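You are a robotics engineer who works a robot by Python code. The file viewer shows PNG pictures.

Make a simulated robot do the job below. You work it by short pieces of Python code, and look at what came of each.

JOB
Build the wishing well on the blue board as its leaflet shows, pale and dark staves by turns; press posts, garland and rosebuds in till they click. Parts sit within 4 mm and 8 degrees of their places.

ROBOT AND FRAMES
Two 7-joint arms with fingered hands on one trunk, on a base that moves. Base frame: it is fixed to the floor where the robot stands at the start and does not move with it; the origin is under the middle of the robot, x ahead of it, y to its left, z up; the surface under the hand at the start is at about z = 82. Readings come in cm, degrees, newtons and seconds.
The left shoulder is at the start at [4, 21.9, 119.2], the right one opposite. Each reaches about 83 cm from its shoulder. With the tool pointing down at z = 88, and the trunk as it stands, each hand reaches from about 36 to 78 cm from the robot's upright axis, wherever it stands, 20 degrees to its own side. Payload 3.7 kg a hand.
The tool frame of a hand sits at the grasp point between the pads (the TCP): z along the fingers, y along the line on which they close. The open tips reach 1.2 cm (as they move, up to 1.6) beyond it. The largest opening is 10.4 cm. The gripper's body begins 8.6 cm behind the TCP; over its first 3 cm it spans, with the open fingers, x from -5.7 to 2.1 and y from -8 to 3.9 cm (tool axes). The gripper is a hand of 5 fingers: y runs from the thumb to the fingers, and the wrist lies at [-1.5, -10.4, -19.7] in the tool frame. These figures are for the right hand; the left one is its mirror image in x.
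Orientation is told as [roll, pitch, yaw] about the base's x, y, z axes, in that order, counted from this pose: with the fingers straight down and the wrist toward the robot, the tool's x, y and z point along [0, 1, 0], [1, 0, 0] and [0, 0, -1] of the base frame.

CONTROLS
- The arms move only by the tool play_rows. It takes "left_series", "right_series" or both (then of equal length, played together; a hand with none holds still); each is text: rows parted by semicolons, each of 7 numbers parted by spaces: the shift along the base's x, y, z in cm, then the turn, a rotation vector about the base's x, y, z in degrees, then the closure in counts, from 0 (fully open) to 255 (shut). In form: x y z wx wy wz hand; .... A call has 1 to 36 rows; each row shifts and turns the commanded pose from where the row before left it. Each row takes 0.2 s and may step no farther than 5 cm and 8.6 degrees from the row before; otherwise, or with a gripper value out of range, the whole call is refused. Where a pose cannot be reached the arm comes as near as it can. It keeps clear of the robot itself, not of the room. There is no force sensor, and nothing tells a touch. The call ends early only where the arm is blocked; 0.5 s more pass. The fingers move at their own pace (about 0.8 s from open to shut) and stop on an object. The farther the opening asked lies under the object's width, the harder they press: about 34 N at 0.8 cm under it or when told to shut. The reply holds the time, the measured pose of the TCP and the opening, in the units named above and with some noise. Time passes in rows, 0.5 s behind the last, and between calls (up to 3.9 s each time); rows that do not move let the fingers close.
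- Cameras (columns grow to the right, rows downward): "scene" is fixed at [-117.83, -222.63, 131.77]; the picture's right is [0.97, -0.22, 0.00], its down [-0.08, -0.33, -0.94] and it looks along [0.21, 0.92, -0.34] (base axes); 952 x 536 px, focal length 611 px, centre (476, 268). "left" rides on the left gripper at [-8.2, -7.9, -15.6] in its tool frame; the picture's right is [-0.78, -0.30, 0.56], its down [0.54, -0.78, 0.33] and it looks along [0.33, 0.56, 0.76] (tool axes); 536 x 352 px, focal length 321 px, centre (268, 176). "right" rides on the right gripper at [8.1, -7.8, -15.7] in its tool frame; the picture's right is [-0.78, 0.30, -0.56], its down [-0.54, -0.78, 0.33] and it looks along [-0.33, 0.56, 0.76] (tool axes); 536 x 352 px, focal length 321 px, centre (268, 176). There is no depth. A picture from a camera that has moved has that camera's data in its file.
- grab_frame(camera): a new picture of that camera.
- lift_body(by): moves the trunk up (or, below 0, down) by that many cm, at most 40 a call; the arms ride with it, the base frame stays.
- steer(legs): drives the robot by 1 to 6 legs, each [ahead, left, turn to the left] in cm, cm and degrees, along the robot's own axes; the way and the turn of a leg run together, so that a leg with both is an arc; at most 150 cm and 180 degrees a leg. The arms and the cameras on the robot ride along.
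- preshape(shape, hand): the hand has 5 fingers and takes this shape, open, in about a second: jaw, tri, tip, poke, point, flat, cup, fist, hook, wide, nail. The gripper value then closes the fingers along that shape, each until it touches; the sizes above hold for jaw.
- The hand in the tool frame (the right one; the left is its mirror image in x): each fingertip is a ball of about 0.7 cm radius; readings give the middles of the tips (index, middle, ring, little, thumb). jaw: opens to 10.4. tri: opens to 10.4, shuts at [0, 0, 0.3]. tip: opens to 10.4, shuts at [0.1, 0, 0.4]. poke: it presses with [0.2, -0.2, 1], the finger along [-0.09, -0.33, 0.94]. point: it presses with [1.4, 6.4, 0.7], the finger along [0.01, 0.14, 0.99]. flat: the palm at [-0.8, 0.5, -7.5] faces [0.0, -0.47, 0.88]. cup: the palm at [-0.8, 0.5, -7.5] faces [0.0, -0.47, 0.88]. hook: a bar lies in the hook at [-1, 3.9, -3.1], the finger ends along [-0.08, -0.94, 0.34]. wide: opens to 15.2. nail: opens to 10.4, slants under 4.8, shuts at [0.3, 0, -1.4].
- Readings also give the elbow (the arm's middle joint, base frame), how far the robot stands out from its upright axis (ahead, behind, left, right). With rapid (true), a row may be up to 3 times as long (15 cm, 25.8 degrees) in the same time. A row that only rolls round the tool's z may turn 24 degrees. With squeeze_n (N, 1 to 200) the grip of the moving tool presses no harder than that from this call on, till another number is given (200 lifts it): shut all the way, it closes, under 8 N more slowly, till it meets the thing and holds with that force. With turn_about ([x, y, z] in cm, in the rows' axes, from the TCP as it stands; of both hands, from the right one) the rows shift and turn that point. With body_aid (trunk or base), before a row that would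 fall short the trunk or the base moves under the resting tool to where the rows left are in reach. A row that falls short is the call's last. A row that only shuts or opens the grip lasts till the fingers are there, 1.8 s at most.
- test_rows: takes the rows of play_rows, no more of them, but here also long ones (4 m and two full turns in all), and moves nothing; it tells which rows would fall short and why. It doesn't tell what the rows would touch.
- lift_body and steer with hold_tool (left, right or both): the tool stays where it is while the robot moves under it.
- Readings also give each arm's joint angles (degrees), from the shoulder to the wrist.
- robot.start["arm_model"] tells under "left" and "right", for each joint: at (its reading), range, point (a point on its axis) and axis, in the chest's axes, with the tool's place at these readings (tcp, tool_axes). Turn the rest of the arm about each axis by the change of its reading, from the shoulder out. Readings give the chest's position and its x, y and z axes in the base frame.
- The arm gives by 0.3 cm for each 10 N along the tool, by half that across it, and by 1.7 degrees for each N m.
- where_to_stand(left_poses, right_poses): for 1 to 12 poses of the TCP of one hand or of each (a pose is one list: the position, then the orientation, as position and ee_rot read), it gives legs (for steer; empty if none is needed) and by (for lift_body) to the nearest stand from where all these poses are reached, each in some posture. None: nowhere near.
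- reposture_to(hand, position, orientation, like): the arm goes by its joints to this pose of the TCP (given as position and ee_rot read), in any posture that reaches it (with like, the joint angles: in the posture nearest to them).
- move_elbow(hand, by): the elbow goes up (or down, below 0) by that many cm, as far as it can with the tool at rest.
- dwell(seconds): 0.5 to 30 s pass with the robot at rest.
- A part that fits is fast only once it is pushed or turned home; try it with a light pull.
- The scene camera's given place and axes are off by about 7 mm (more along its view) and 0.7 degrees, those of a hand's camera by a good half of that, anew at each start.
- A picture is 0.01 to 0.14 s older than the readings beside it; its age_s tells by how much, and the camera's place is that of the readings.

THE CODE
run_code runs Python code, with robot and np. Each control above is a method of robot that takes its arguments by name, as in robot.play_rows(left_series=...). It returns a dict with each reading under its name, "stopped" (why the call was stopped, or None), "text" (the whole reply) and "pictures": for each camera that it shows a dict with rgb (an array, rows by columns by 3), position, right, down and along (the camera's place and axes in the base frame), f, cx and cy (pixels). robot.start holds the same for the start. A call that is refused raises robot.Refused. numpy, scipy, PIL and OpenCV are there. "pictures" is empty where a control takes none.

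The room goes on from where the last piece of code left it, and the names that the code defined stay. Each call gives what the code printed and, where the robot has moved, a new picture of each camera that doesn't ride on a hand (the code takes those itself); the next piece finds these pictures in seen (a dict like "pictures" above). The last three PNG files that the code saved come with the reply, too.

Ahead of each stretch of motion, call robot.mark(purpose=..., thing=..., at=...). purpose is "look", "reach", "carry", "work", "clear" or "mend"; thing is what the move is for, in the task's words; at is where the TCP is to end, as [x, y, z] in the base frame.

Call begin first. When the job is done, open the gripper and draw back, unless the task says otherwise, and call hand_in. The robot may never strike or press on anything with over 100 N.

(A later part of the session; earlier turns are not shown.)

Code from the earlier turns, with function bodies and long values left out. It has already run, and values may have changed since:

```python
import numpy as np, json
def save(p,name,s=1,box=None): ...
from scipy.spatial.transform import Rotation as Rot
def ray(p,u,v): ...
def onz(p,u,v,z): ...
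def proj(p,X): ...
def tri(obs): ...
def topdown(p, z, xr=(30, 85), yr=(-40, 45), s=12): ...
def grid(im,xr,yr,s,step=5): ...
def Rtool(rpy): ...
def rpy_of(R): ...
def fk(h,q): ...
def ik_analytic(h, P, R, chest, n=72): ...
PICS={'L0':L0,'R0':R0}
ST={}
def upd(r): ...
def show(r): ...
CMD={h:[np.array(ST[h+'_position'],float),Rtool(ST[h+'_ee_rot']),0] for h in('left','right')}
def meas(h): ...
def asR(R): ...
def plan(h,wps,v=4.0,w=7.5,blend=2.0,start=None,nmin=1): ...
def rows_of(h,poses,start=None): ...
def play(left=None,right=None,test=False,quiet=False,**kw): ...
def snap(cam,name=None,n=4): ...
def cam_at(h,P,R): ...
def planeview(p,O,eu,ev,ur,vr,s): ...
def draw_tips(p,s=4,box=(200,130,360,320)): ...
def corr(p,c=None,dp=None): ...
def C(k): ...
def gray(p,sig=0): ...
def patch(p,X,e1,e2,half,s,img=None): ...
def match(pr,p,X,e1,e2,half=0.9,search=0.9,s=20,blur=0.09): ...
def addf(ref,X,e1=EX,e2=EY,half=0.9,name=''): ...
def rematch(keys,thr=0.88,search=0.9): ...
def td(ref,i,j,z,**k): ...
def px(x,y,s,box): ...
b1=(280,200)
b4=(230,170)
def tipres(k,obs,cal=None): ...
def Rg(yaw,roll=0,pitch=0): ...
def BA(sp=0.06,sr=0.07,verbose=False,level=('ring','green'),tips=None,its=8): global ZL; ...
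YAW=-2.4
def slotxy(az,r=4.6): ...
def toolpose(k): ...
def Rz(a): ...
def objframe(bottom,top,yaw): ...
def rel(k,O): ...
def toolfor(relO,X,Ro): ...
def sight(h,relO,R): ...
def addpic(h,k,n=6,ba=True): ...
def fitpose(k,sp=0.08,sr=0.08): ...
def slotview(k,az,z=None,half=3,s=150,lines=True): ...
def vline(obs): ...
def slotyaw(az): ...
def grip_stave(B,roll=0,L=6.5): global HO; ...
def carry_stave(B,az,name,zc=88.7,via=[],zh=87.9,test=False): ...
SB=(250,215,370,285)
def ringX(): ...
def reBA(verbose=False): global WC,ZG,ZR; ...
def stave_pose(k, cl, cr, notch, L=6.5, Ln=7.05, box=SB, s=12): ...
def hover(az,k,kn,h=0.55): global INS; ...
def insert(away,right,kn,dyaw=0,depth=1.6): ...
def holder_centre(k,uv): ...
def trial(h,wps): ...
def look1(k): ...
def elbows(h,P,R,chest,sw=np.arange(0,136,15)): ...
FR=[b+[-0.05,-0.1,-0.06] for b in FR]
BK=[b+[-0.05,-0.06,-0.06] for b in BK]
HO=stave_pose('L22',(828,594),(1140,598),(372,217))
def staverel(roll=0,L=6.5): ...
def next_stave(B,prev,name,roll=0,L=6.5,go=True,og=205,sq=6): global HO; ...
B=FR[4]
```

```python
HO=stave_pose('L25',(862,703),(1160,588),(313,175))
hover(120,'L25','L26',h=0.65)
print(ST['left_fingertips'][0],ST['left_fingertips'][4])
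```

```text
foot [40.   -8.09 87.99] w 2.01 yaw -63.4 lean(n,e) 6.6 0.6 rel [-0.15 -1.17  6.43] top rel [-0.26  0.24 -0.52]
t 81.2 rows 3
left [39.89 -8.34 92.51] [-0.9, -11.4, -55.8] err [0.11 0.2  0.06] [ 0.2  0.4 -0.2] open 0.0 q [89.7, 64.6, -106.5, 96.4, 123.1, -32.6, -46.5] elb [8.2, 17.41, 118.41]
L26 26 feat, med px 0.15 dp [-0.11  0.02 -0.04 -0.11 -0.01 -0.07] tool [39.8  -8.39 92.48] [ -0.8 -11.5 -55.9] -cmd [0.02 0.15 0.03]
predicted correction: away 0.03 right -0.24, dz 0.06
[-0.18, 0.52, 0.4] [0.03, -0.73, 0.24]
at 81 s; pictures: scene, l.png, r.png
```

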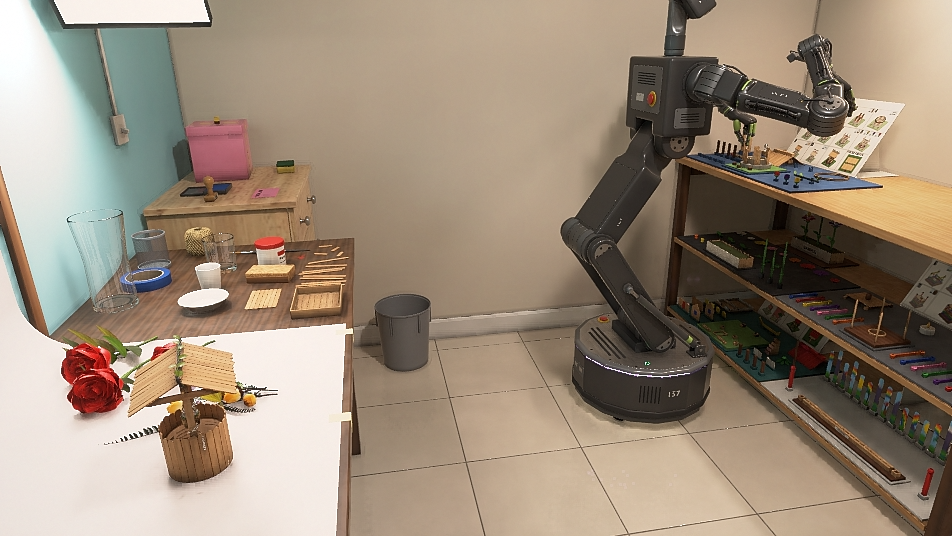

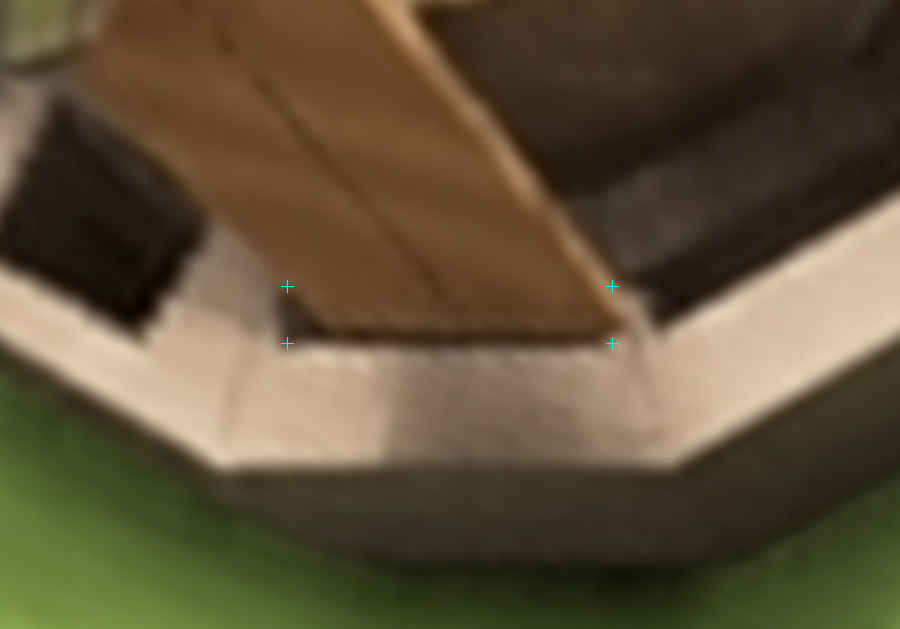

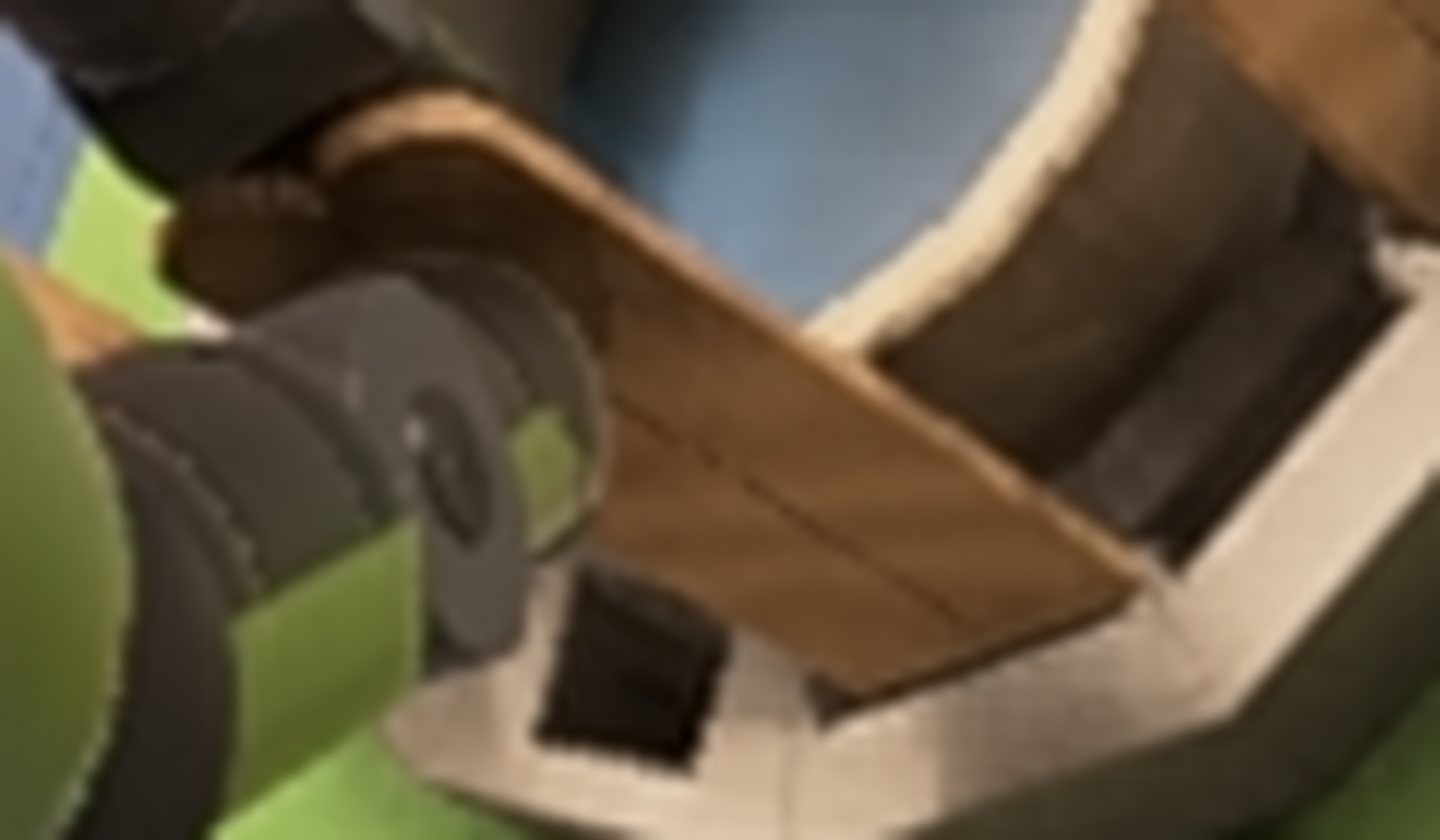

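```python
insert(0.0,-0.22,'L27',depth=1.5)
```

```text
t 82.9 rows 6
left [40.46 -8.69 90.49] [-0.8, -11.4, -56.0] err [ 0.14 -0.12  0.12] [ 0.2  0.3 -0.4] open 0.0 q [86.2, 63.0, -105.5, 94.1, 124.1, -31.1, -49.2] elb [8.88, 16.84, 117.53]
L27 32 feat, med px 0.17 dp [ 0.06  0.04  0.03 -0.04 -0.07 -0.02] tool [40.3  -8.54 90.41] [ -0.8 -11.4 -55.9] -cmd [-0.02  0.03  0.04]
[-0.18, 0.52, 0.4] [0.03, -0.73, 0.24]
at 83 s; pictures: scene, l.png, r.png
```

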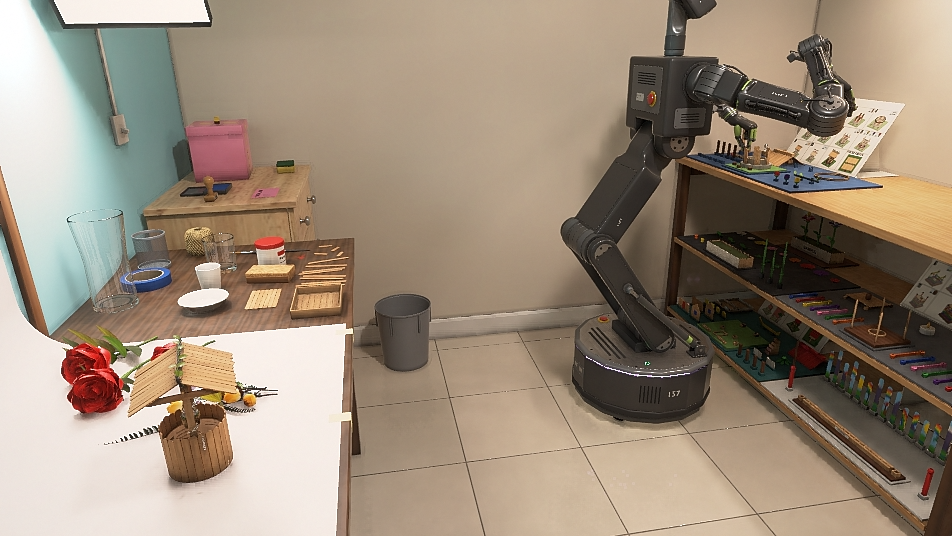

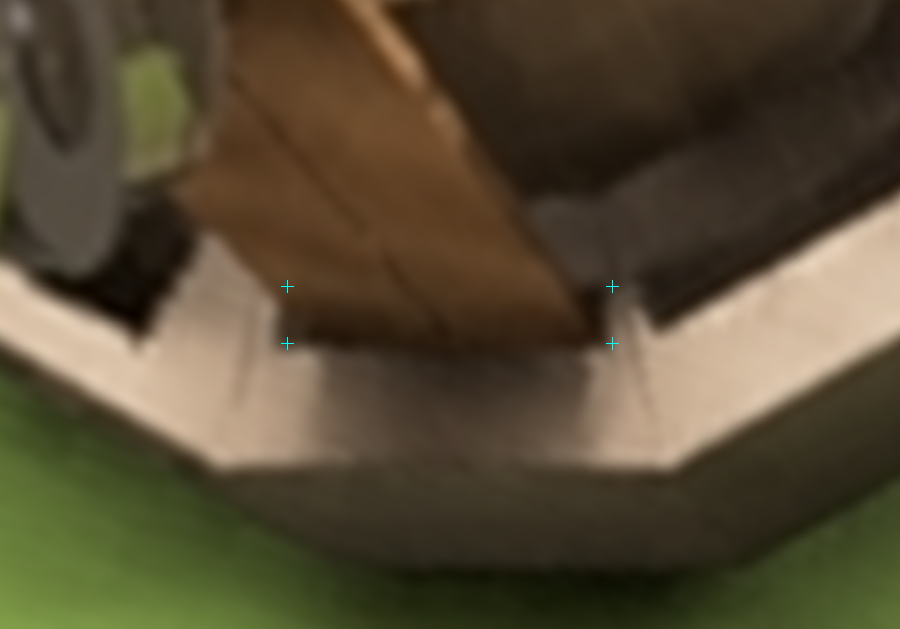

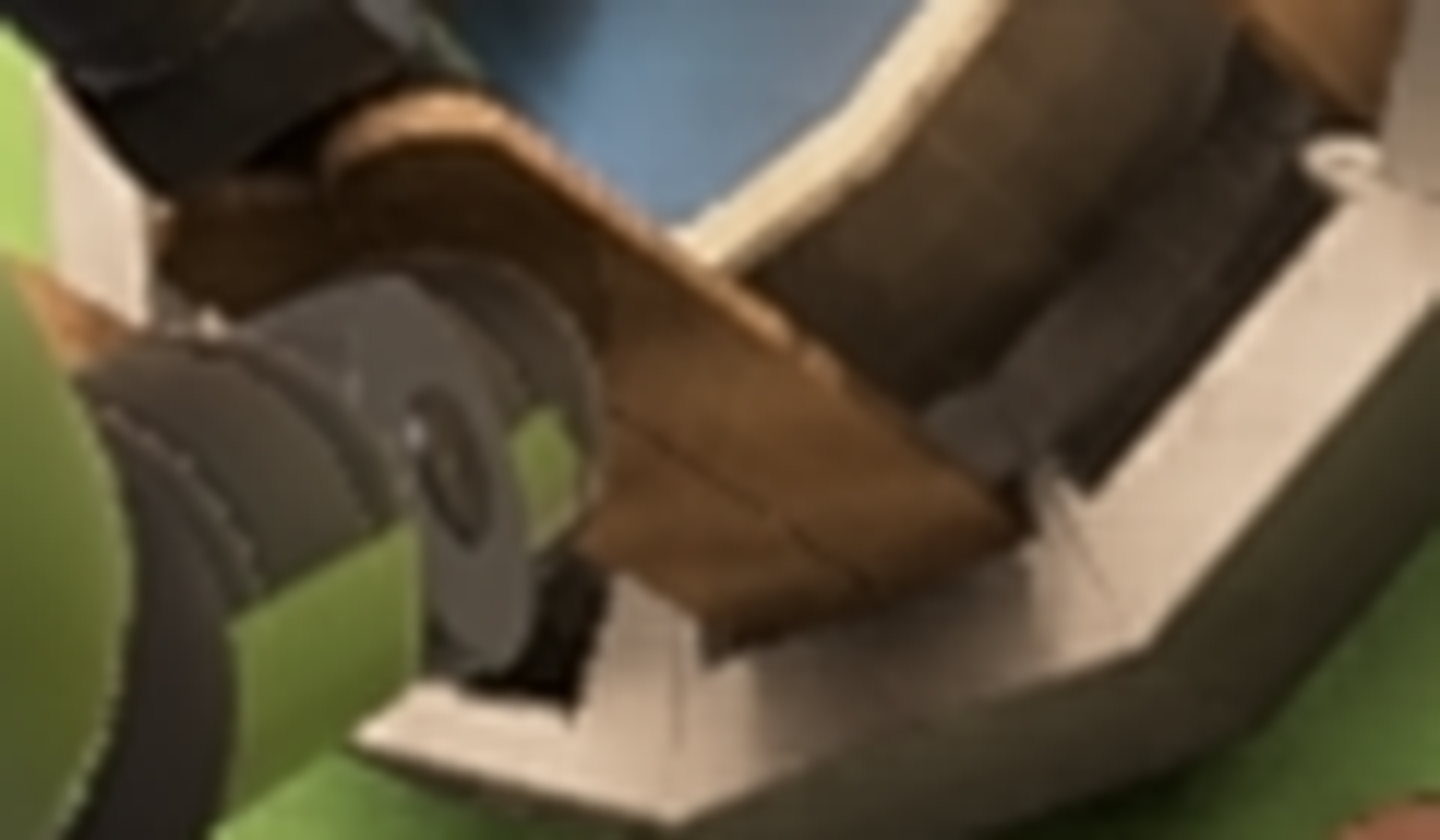

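```python
B=BK[1]
next_stave(B,'sixth pale stave','first dark stave',L=5.8,go=False)
addpic('left','L28');save(PICS['L28'],'l.png',2.5);save(PICS['L28'],'r.png',7,(230,170,400,330))
```

```text
t 87.4 rows 10
left [46.06  6.42 93.06] [-0.9, -5.2, 3.2] err [ 0.18  0.18 -0.14] [-0.4 -0.1 -0.2] open 1.94 q [100.9, 65.7, -118.5, 93.3, 61.7, -36.8, 49.4] elb [7.33, 17.54, 121.07]
[-0.05, 1.69, 0.47] [0.01, -1.76, 0.34] out to y 25.150000000000002
L28 14 feat, med px 0.20 dp [ 0.01 -0.03  0.01  0.1  -0.03 -0.55] tool [46.01  6.34 93.05] [-0.9 -5.2  2.6] -cmd [ 0.13  0.09 -0.15]
at 87 s; pictures: scene, l.png, r.png
```

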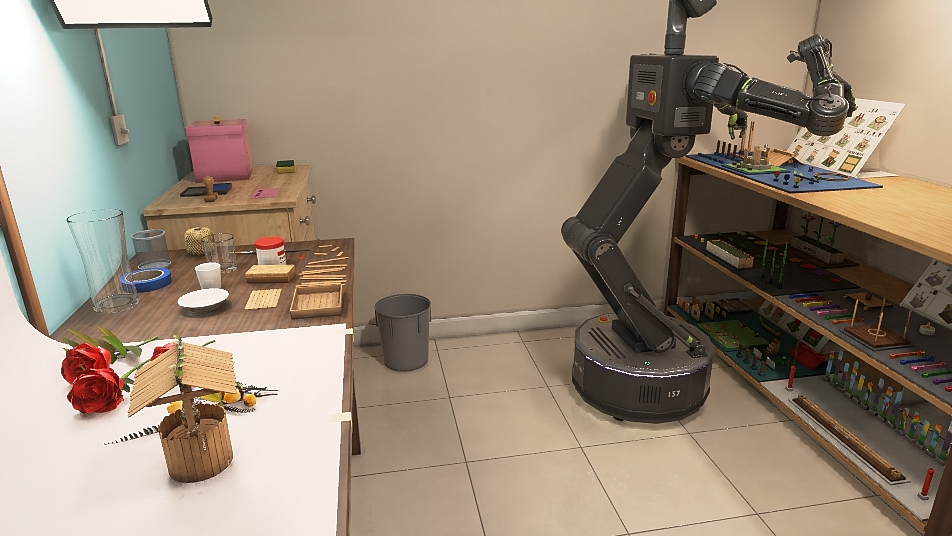

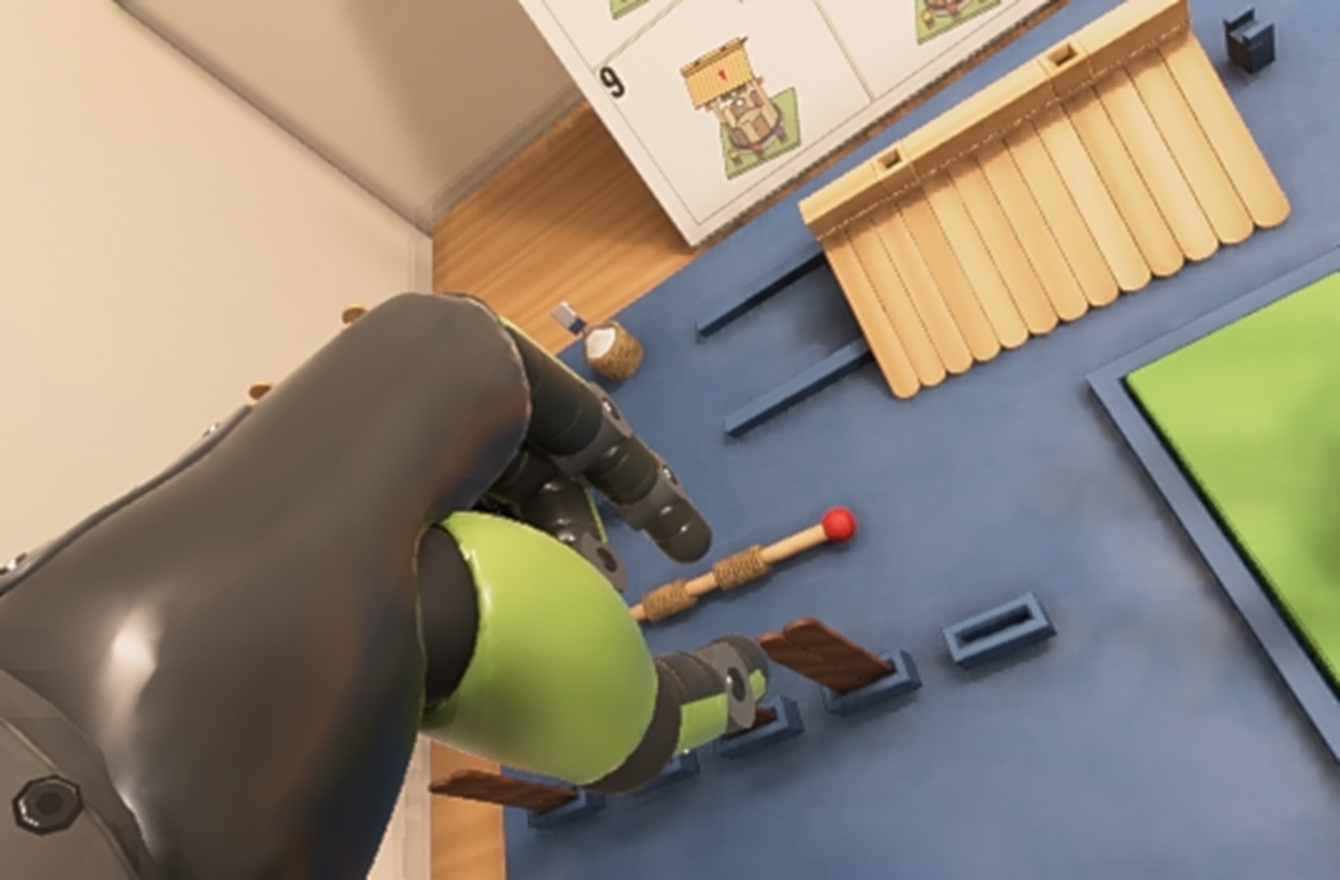

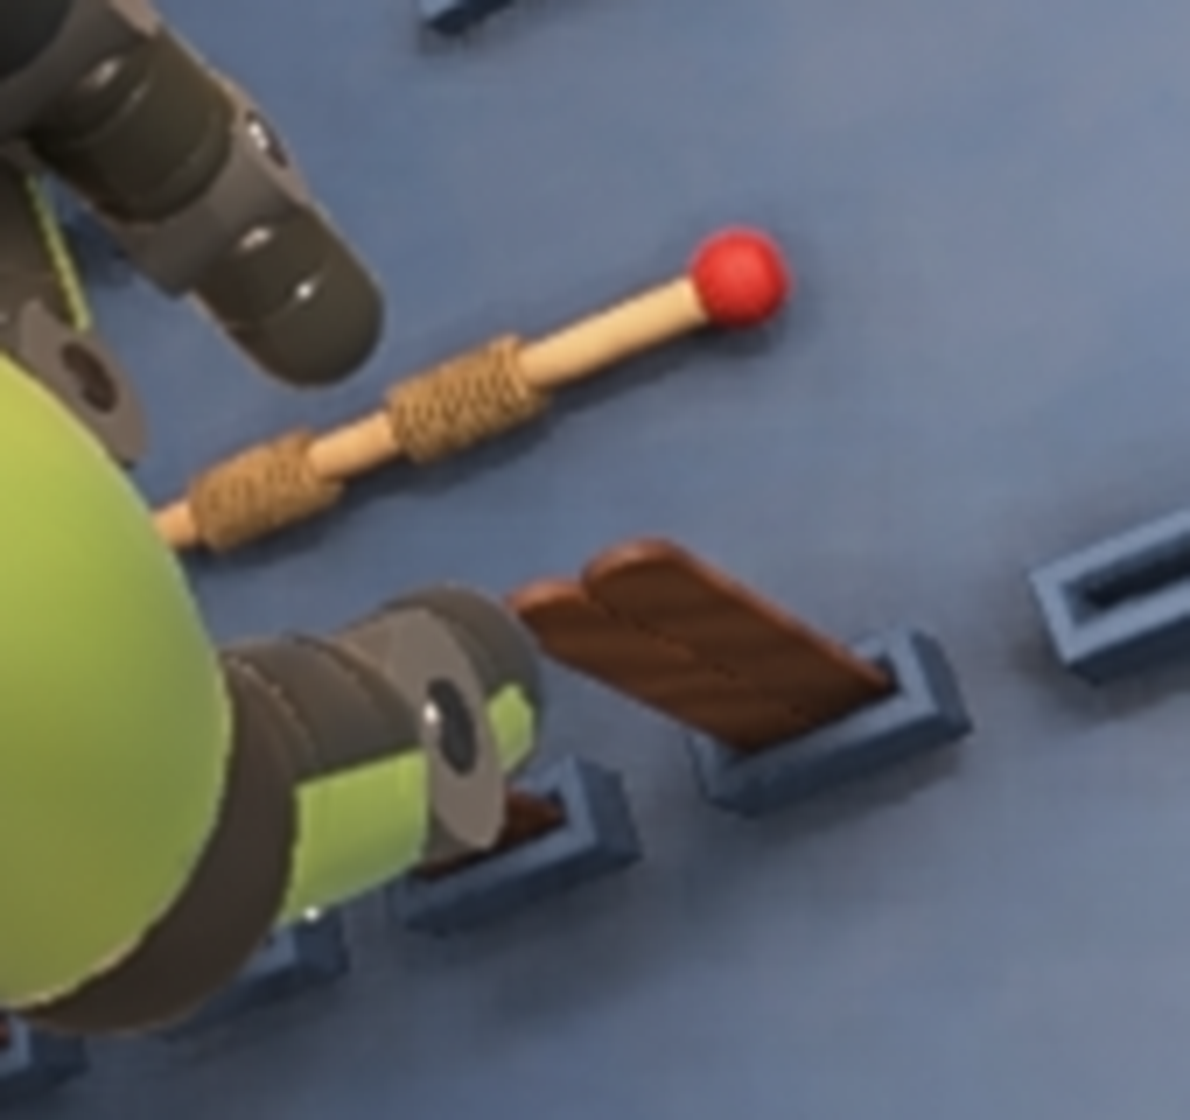

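```python
print('dark notch',tri([(C('L1'),*px(505,432,6,b1)),(C('L28'),*px(581,583,7,b4))]))
print('dark top',tri([(C('L1'),*px(538,412,6,b1)),(C('L28'),*px(622,550,7,b4))]))
print('pale notch',tri([(C('L1'),*px(764,306,6,b1)),(C('L4'),*px(474,478,7,b4))]))
print(onz(C('L28'),*px(581,583,7,b4),89.0),onz(C('L28'),*px(815,715,7,b4),83.7),BK[1])
```

```text
dark notch (array([46.05467777,  6.2530161 , 88.88166056]), [array([-0.2,  0.3]), array([ 0.3, -0.4])])
dark top (array([46.00087347,  5.58518784, 89.26636155]), [array([-0.3,  0.4]), array([ 0.4, -0.5])])
pale notch (array([45.78816809,  1.89584939, 89.85448162]), [array([ 0., -0.]), array([-0.,  0.])])
[45.98622328  6.23149473 89.        ] [45.73320291  6.18052129 83.7       ] [45.81006531  6.18622817 82.81      ]
at 87 s; pictures: none, as the robot has not moved
```

```python
def carry_dark(B,az,name,via=[],zc=88.3,zh=87.9,rout=0.6):
    Ro=Rz(slotyaw(az));X=np.array([*slotxy(az,4.6+rout),zh]);Xo=np.array([*slotxy(az,6.6),zc]);Pf,Rf=toolfor(HO,X,Ro)
    P1,R1=toolfor(HO,B+[0,0,1.8],Rz(YAW))
    nxt=np.array(via[0][0] if via else Xo,float)
    B2=B+(nxt-B)*0.2;B2[2]=zc-1;P2,R2=toolfor(HO,B2,Rz(YAW))
    wps=[(P1,R1,255,1.5),(P2,R2,255,3)]
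    for Xv,fr in via: wps.append((*toolfor(HO,Xv,Rz(YAW+(slotyaw(az)-YAW)*fr)),255))
    wps+=[(*toolfor(HO,Xo,Ro),255,3),(Pf,Rf,255,1.2)]
    robot.mark(purpose='carry',thing=name,at=list(toolfor(HO,[*slotxy(az),83.7],Ro)[0]))
    play(left=plan('left',wps,blend=1.0))
B=BK[1]+[0.05,0,0];HO=staverel(0,5.7);Pg,Rg_=toolfor(HO,B,Rz(YAW))
pl=plan('left',[(Pg,Rg_,215)],v=2,blend=1);pl+=[[Pg,Rg_,255]]
play(left=pl,squeeze_n=6);print(ST['left_fingertips'][0],ST['left_fingertips'][4])
snap('left','G7');save(PICS['G7'],'s.png',4,(230,170,400,330))
carry_dark(B,-30,'first dark stave',via=[([49.3,-7.5,88.3],0.5),([49.5,-14,88.3],0.9)]);look1('L29')
```

```text
t 89.4 rows 4
left [46.05  6.39 88.74] [-1.0, -5.2, 3.1] err [0.12 0.15 0.22] [-0.5 -0.1 -0.3] open 0.0 q [94.1, 64.0, -118.1, 90.7, 55.1, -32.2, 54.9] elb [8.85, 17.39, 119.74]
[-0.13, 0.6, 0.53] [0.03, -0.57, 0.31]
t 92.6 rows 10
left [ 46.94 -15.61  93.69] [-0.9, -5.2, -26.9] err [ 0.1  -0.07  0.08] [-0.4  0.1 -0.3] open 0.0 q [100.5, 44.7, -117.3, 95.3, 70.1, -31.7, 38.8] elb [16.71, 10.77, 122.37]
L29 40 feat, med px 0.11 dp [ 0.05 -0.04  0.04  0.01 -0.06  0.06] tool [ 46.88 -15.64  93.72] [ -1.   -5.2 -26.9] -cmd [ 0.03 -0.1   0.11]
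[-0.11, 0.59, 0.41] [0.03, -0.57, 0.31]
at 93 s; pictures: scene, s.png, l.png, r.png
```

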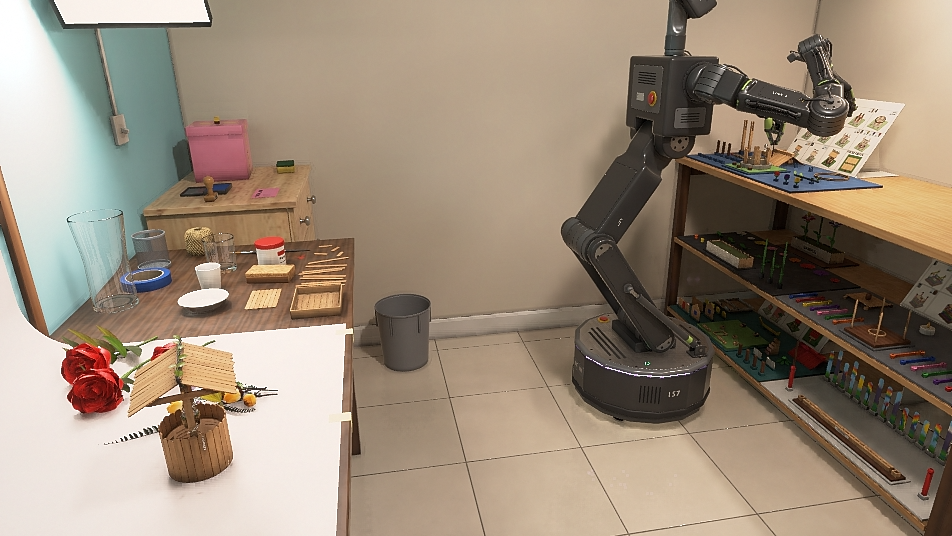

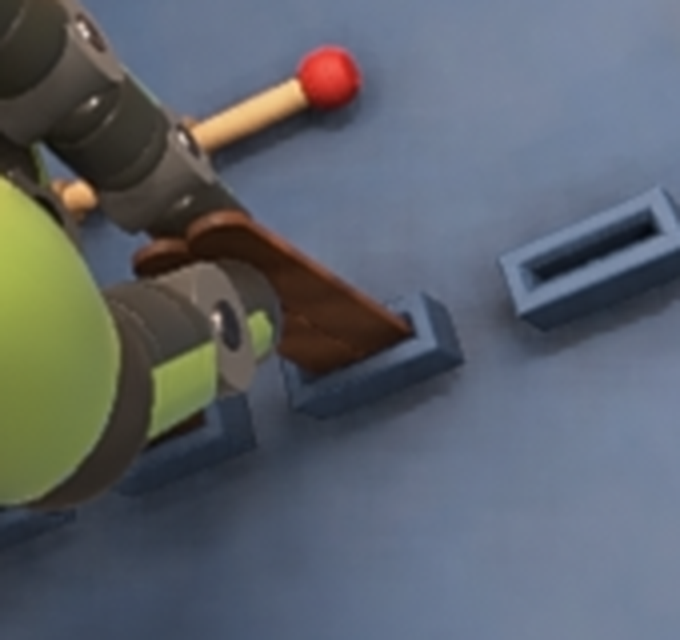

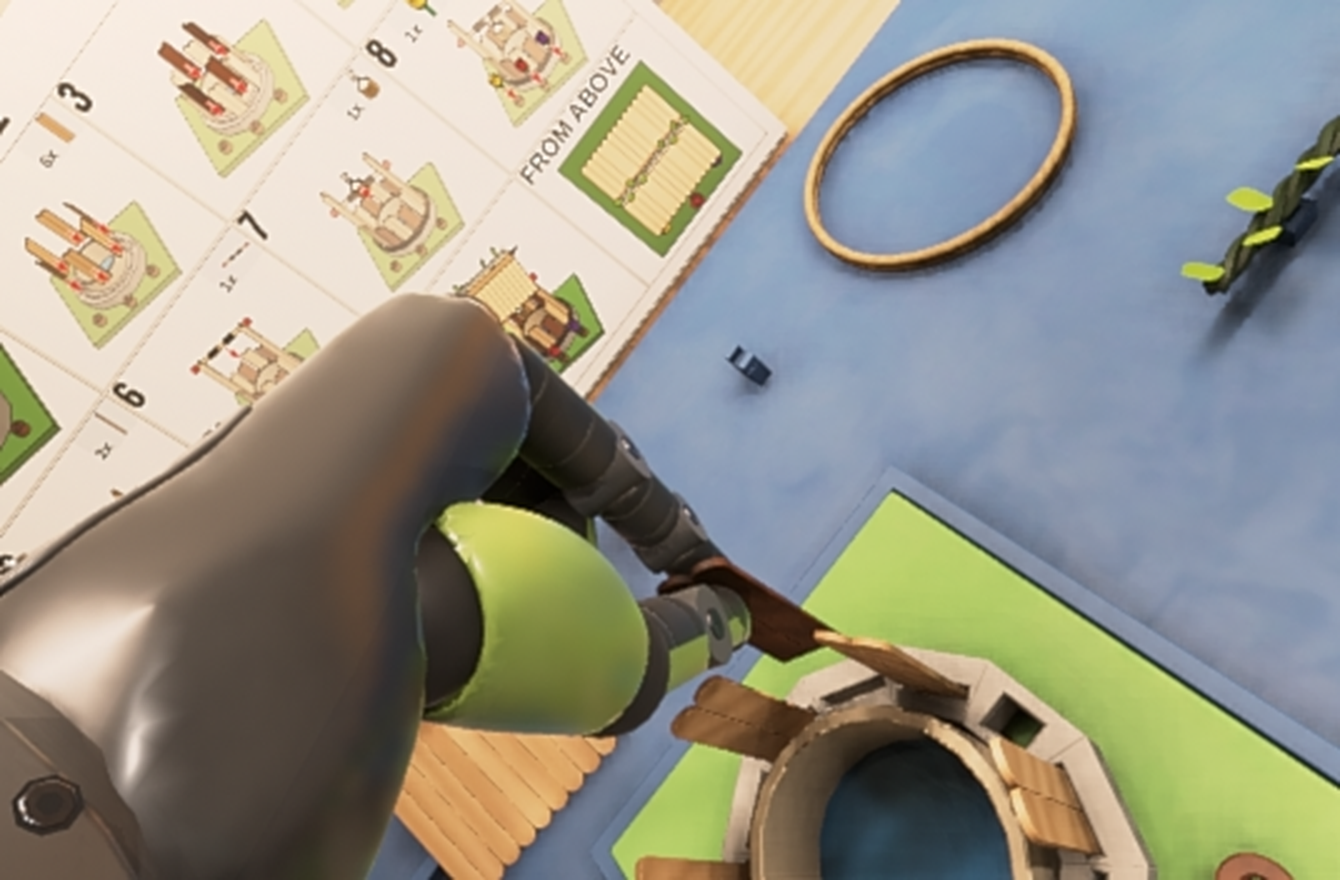

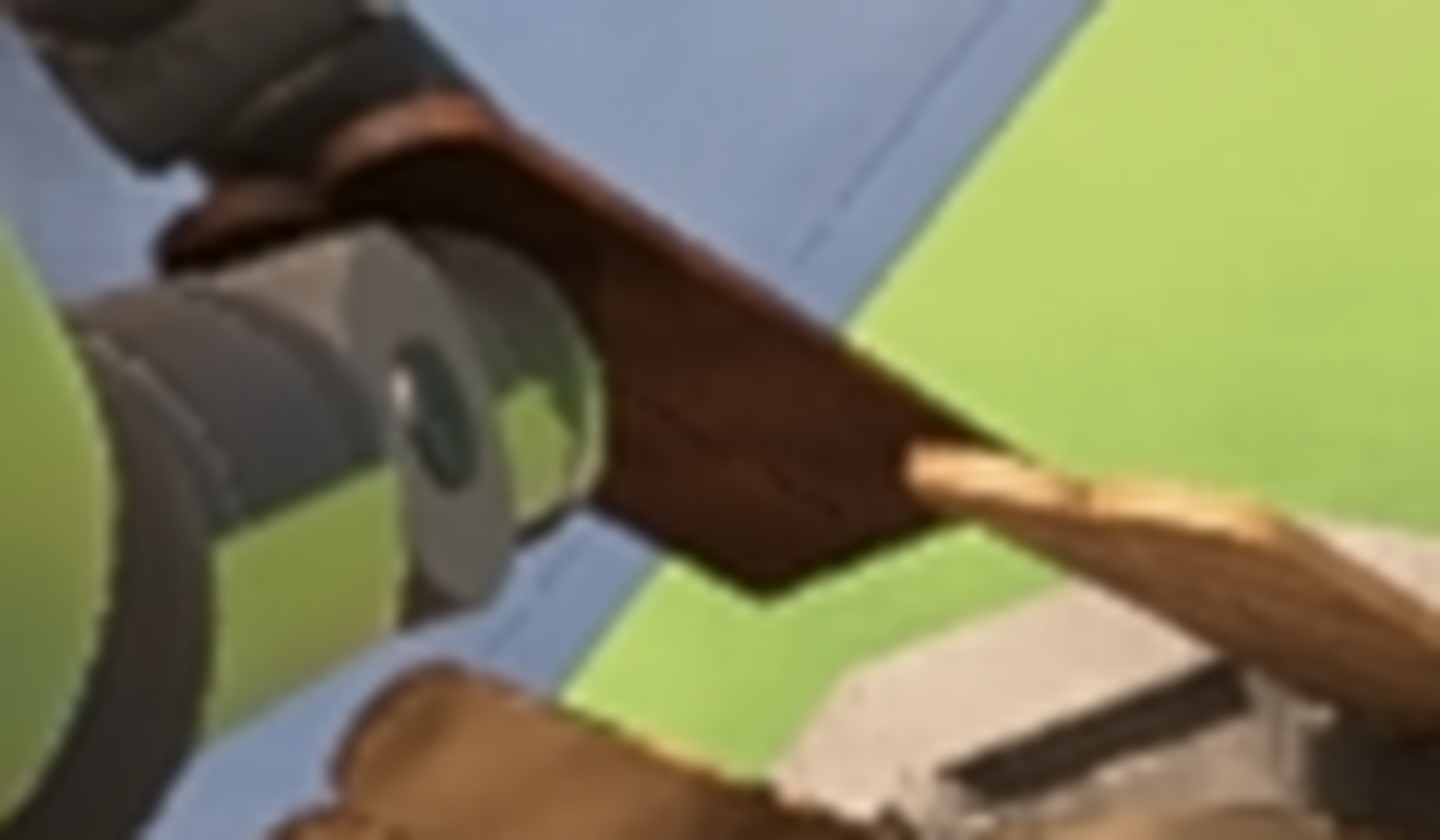

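```python
HO=stave_pose('L29',(763,606),(1057,478),(318,178),Ln=6.25)
hover(-30,'L29','L30',h=0.65)
print(ST['left_fingertips'][0],ST['left_fingertips'][4])
```

```text
foot [ 46.73 -15.78  88.01] w 1.99 yaw -31.3 lean(n,e) 2.2 -0.6 rel [-0.09 -0.58  5.68] top rel [-0.28  0.22 -0.52]
t 93.6 rows 3
left [ 45.94 -14.92  91.58] [-1.5, -7.3, -27.9] err [ 0.09 -0.04 -0.02] [-0.2  0.  -0.3] open 0.0 q [96.9, 47.6, -116.9, 97.3, 63.2, -28.1, 41.6] elb [15.72, 11.67, 120.98]
L30 46 feat, med px 0.19 dp [-0.02  0.02  0.08 -0.04 -0.02 -0.08] tool [ 45.9  -14.89  91.7 ] [ -1.4  -7.3 -27.9] -cmd [ 0.05 -0.    0.1 ]
predicted correction: away 0.04 right 0.09, dz 0.01
[-0.11, 0.59, 0.41] [0.03, -0.57, 0.31]
at 94 s; pictures: scene, l.png, r.png
```

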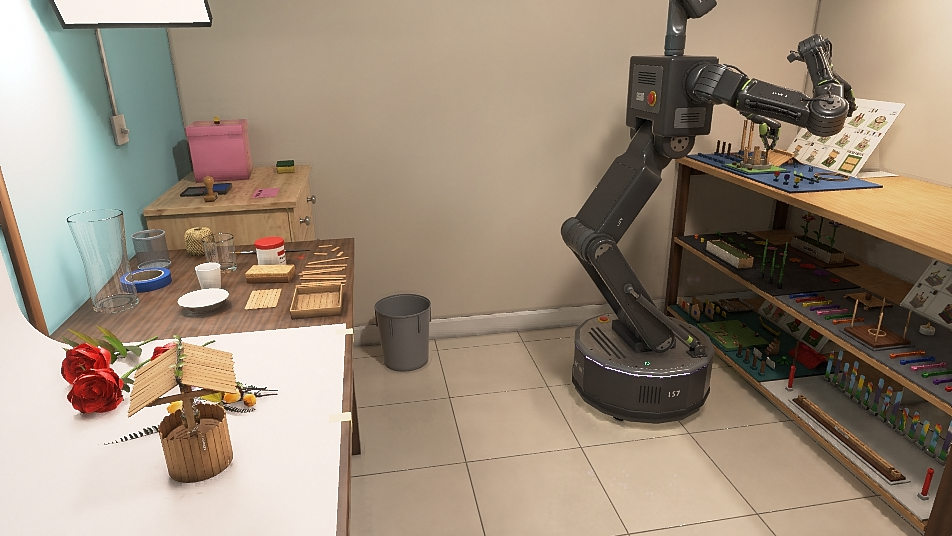

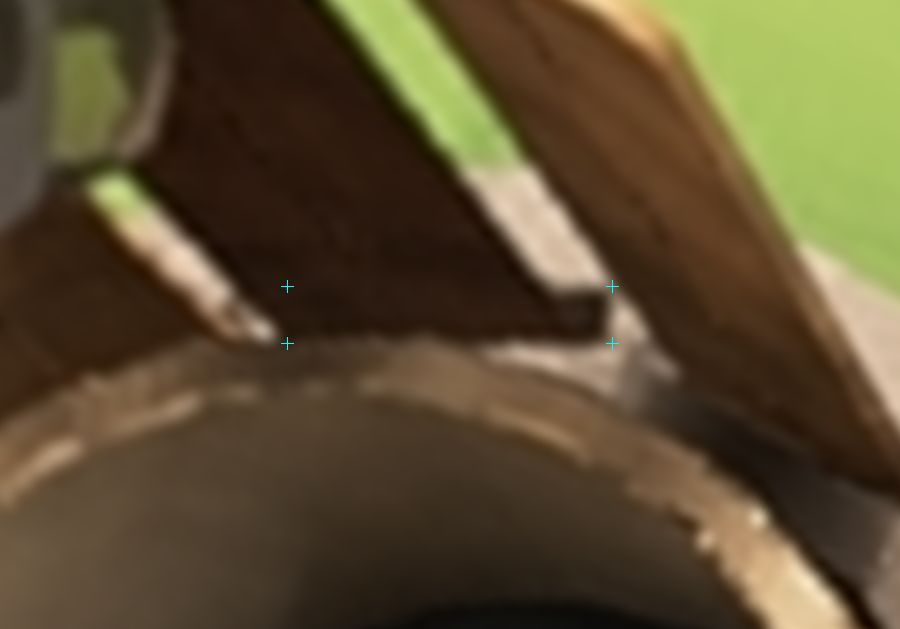

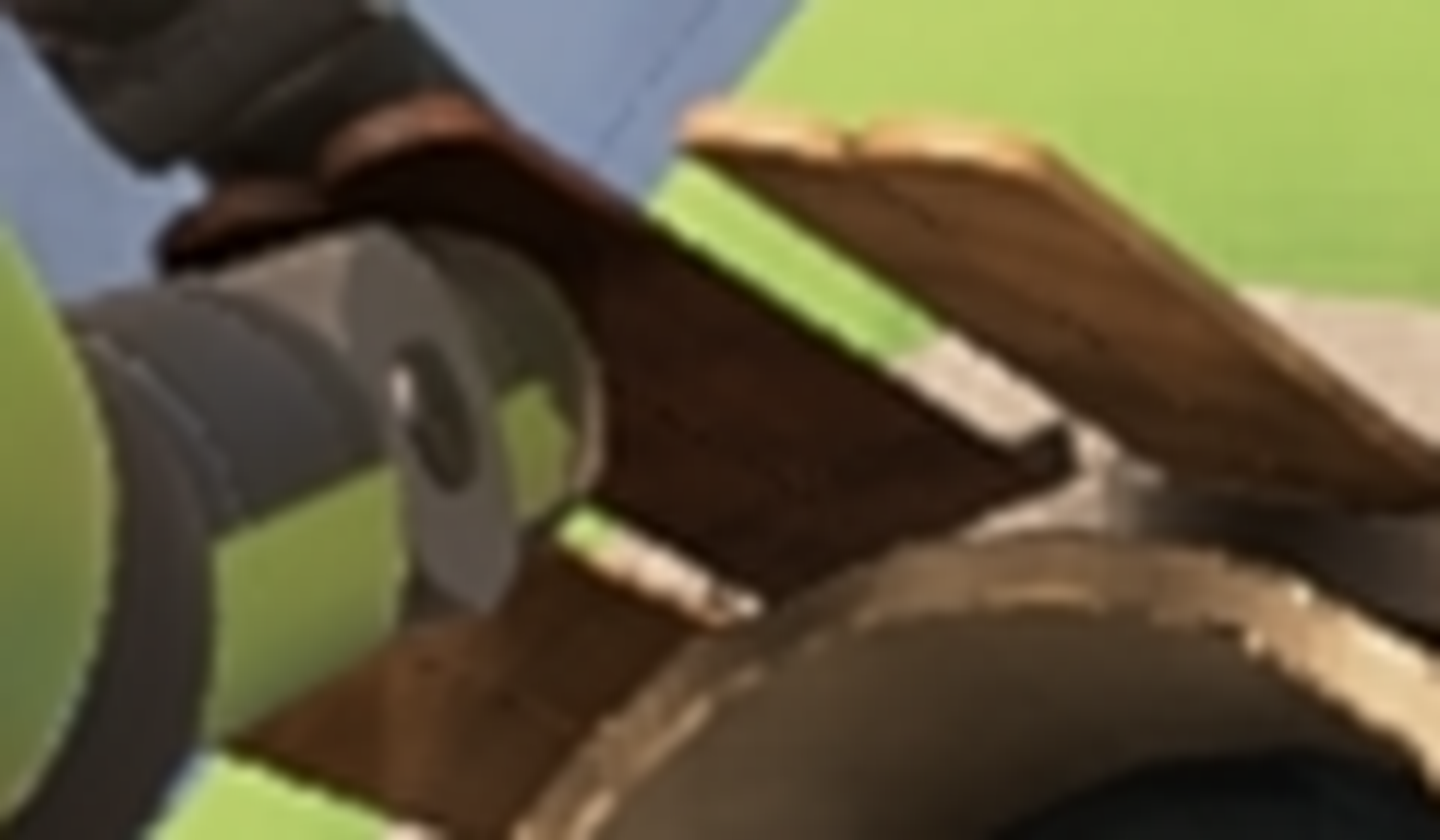

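```python
def enh(a,g=0.55): return (255*(np.clip(a,0,255)/255.)**g).astype(np.uint8)
insert(0.03,0.09,'L31',depth=1.55)
save(enh(slotview('L31',-30)),'l.png');save(enh(PICS['L31']['rgb']),'r.png',12,SB)
```

```text
t 95.1 rows 6
left [ 46.35 -14.92  89.43] [-1.3, -7.4, -28.0] err [0.16 0.01 0.02] [-0.1 -0.2 -0.4] open 0.0 q [93.5, 46.5, -116.3, 94.9, 60.6, -26.2, 42.5] elb [16.07, 11.61, 119.39]
L31 45 feat, med px 0.13 dp [ 0.02 -0.03 -0.01  0.    0.02 -0.02] tool [ 46.27 -14.97  89.53] [ -1.4  -7.4 -28. ] -cmd [ 0.08 -0.05  0.12]
[-0.11, 0.59, 0.41] [0.03, -0.57, 0.31]
at 95 s; pictures: scene, l.png, r.png
```

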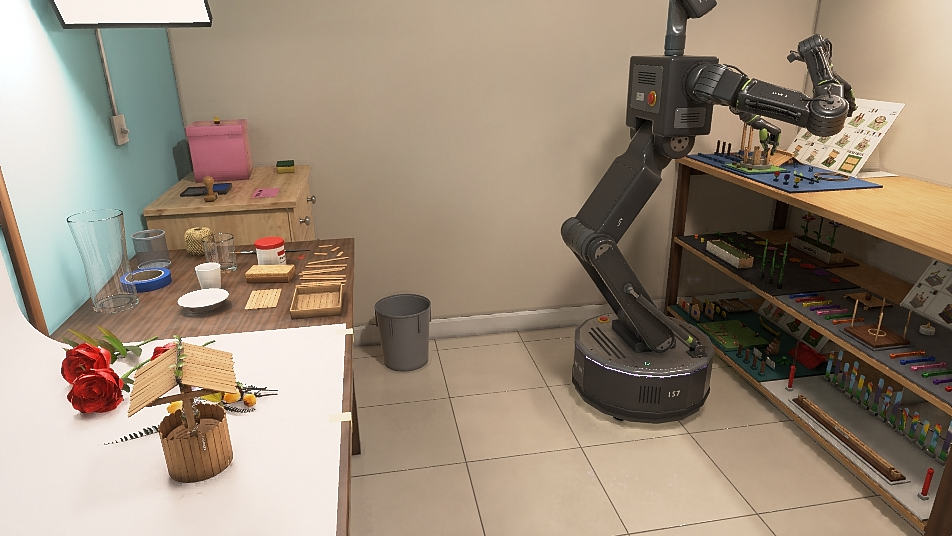

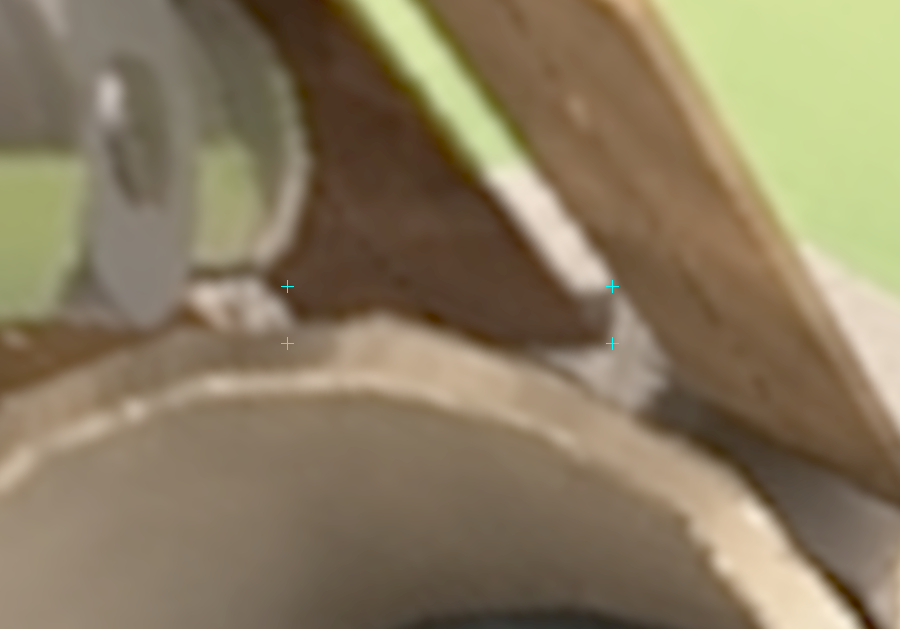

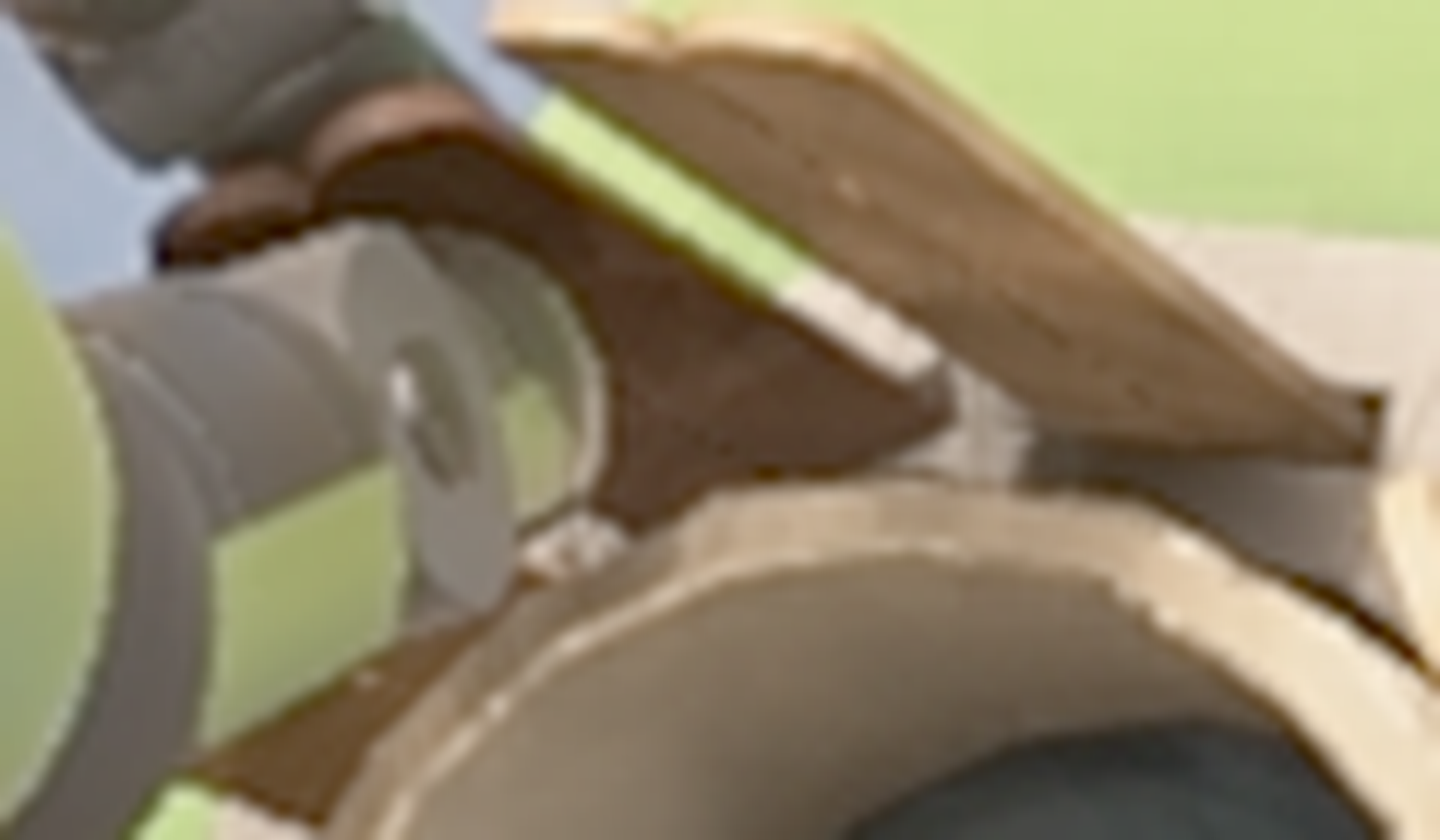

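```python
def look1(k):
    addpic('left',k);save(PICS[k],'l.png',2.5);save(enh(PICS[k]['rgb'],0.7),'r.png',12,SB);print(ST['left_fingertips'][0],ST['left_fingertips'][4])
B=BK[2]+[0.0,0,0]
next_stave(B,'first dark stave','second dark stave',L=5.7)
snap('left','G8');save(PICS['G8'],'s.png',4,(230,170,400,330))
carry_dark(B,30,'second dark stave',via=[([48.3,-6,88.3],0.9)]);look1('L32')
```

```text
t 101.0 rows 12
left [46.14 10.56 88.67] [-0.6, -5.1, 2.9] err [0.08 0.02 0.15] [-0.1  0.  -0.5] open 0.0 q [96.7, 65.4, -122.0, 85.2, 65.2, -27.2, 43.3] elb [7.65, 17.55, 119.98]
[-0.17, 0.37, 0.39] [-0.03, -0.89, 0.32] out to y 24.849999999999998
t 104.2 rows 10
left [ 47.2  -10.48  93.71] [-0.7, -5.1, 32.9] err [ 0.19 -0.2   0.1 ] [-0.2 -0.1 -0.5] open 0.0 q [97.3, 36.7, -112.6, 96.6, 50.3, -76.3, 104.1] elb [19.52, 7.15, 122.02]
L32 27 feat, med px 0.08 dp [ 0.    0.01  0.04  0.   -0.07 -0.01] tool [ 47.11 -10.46  93.83] [-0.7 -5.  32.9] -cmd [ 0.1  -0.18  0.22]
[-0.17, 0.37, 0.39] [-0.03, -0.89, 0.32]
at 104 s; pictures: scene, s.png, l.png, r.png
```

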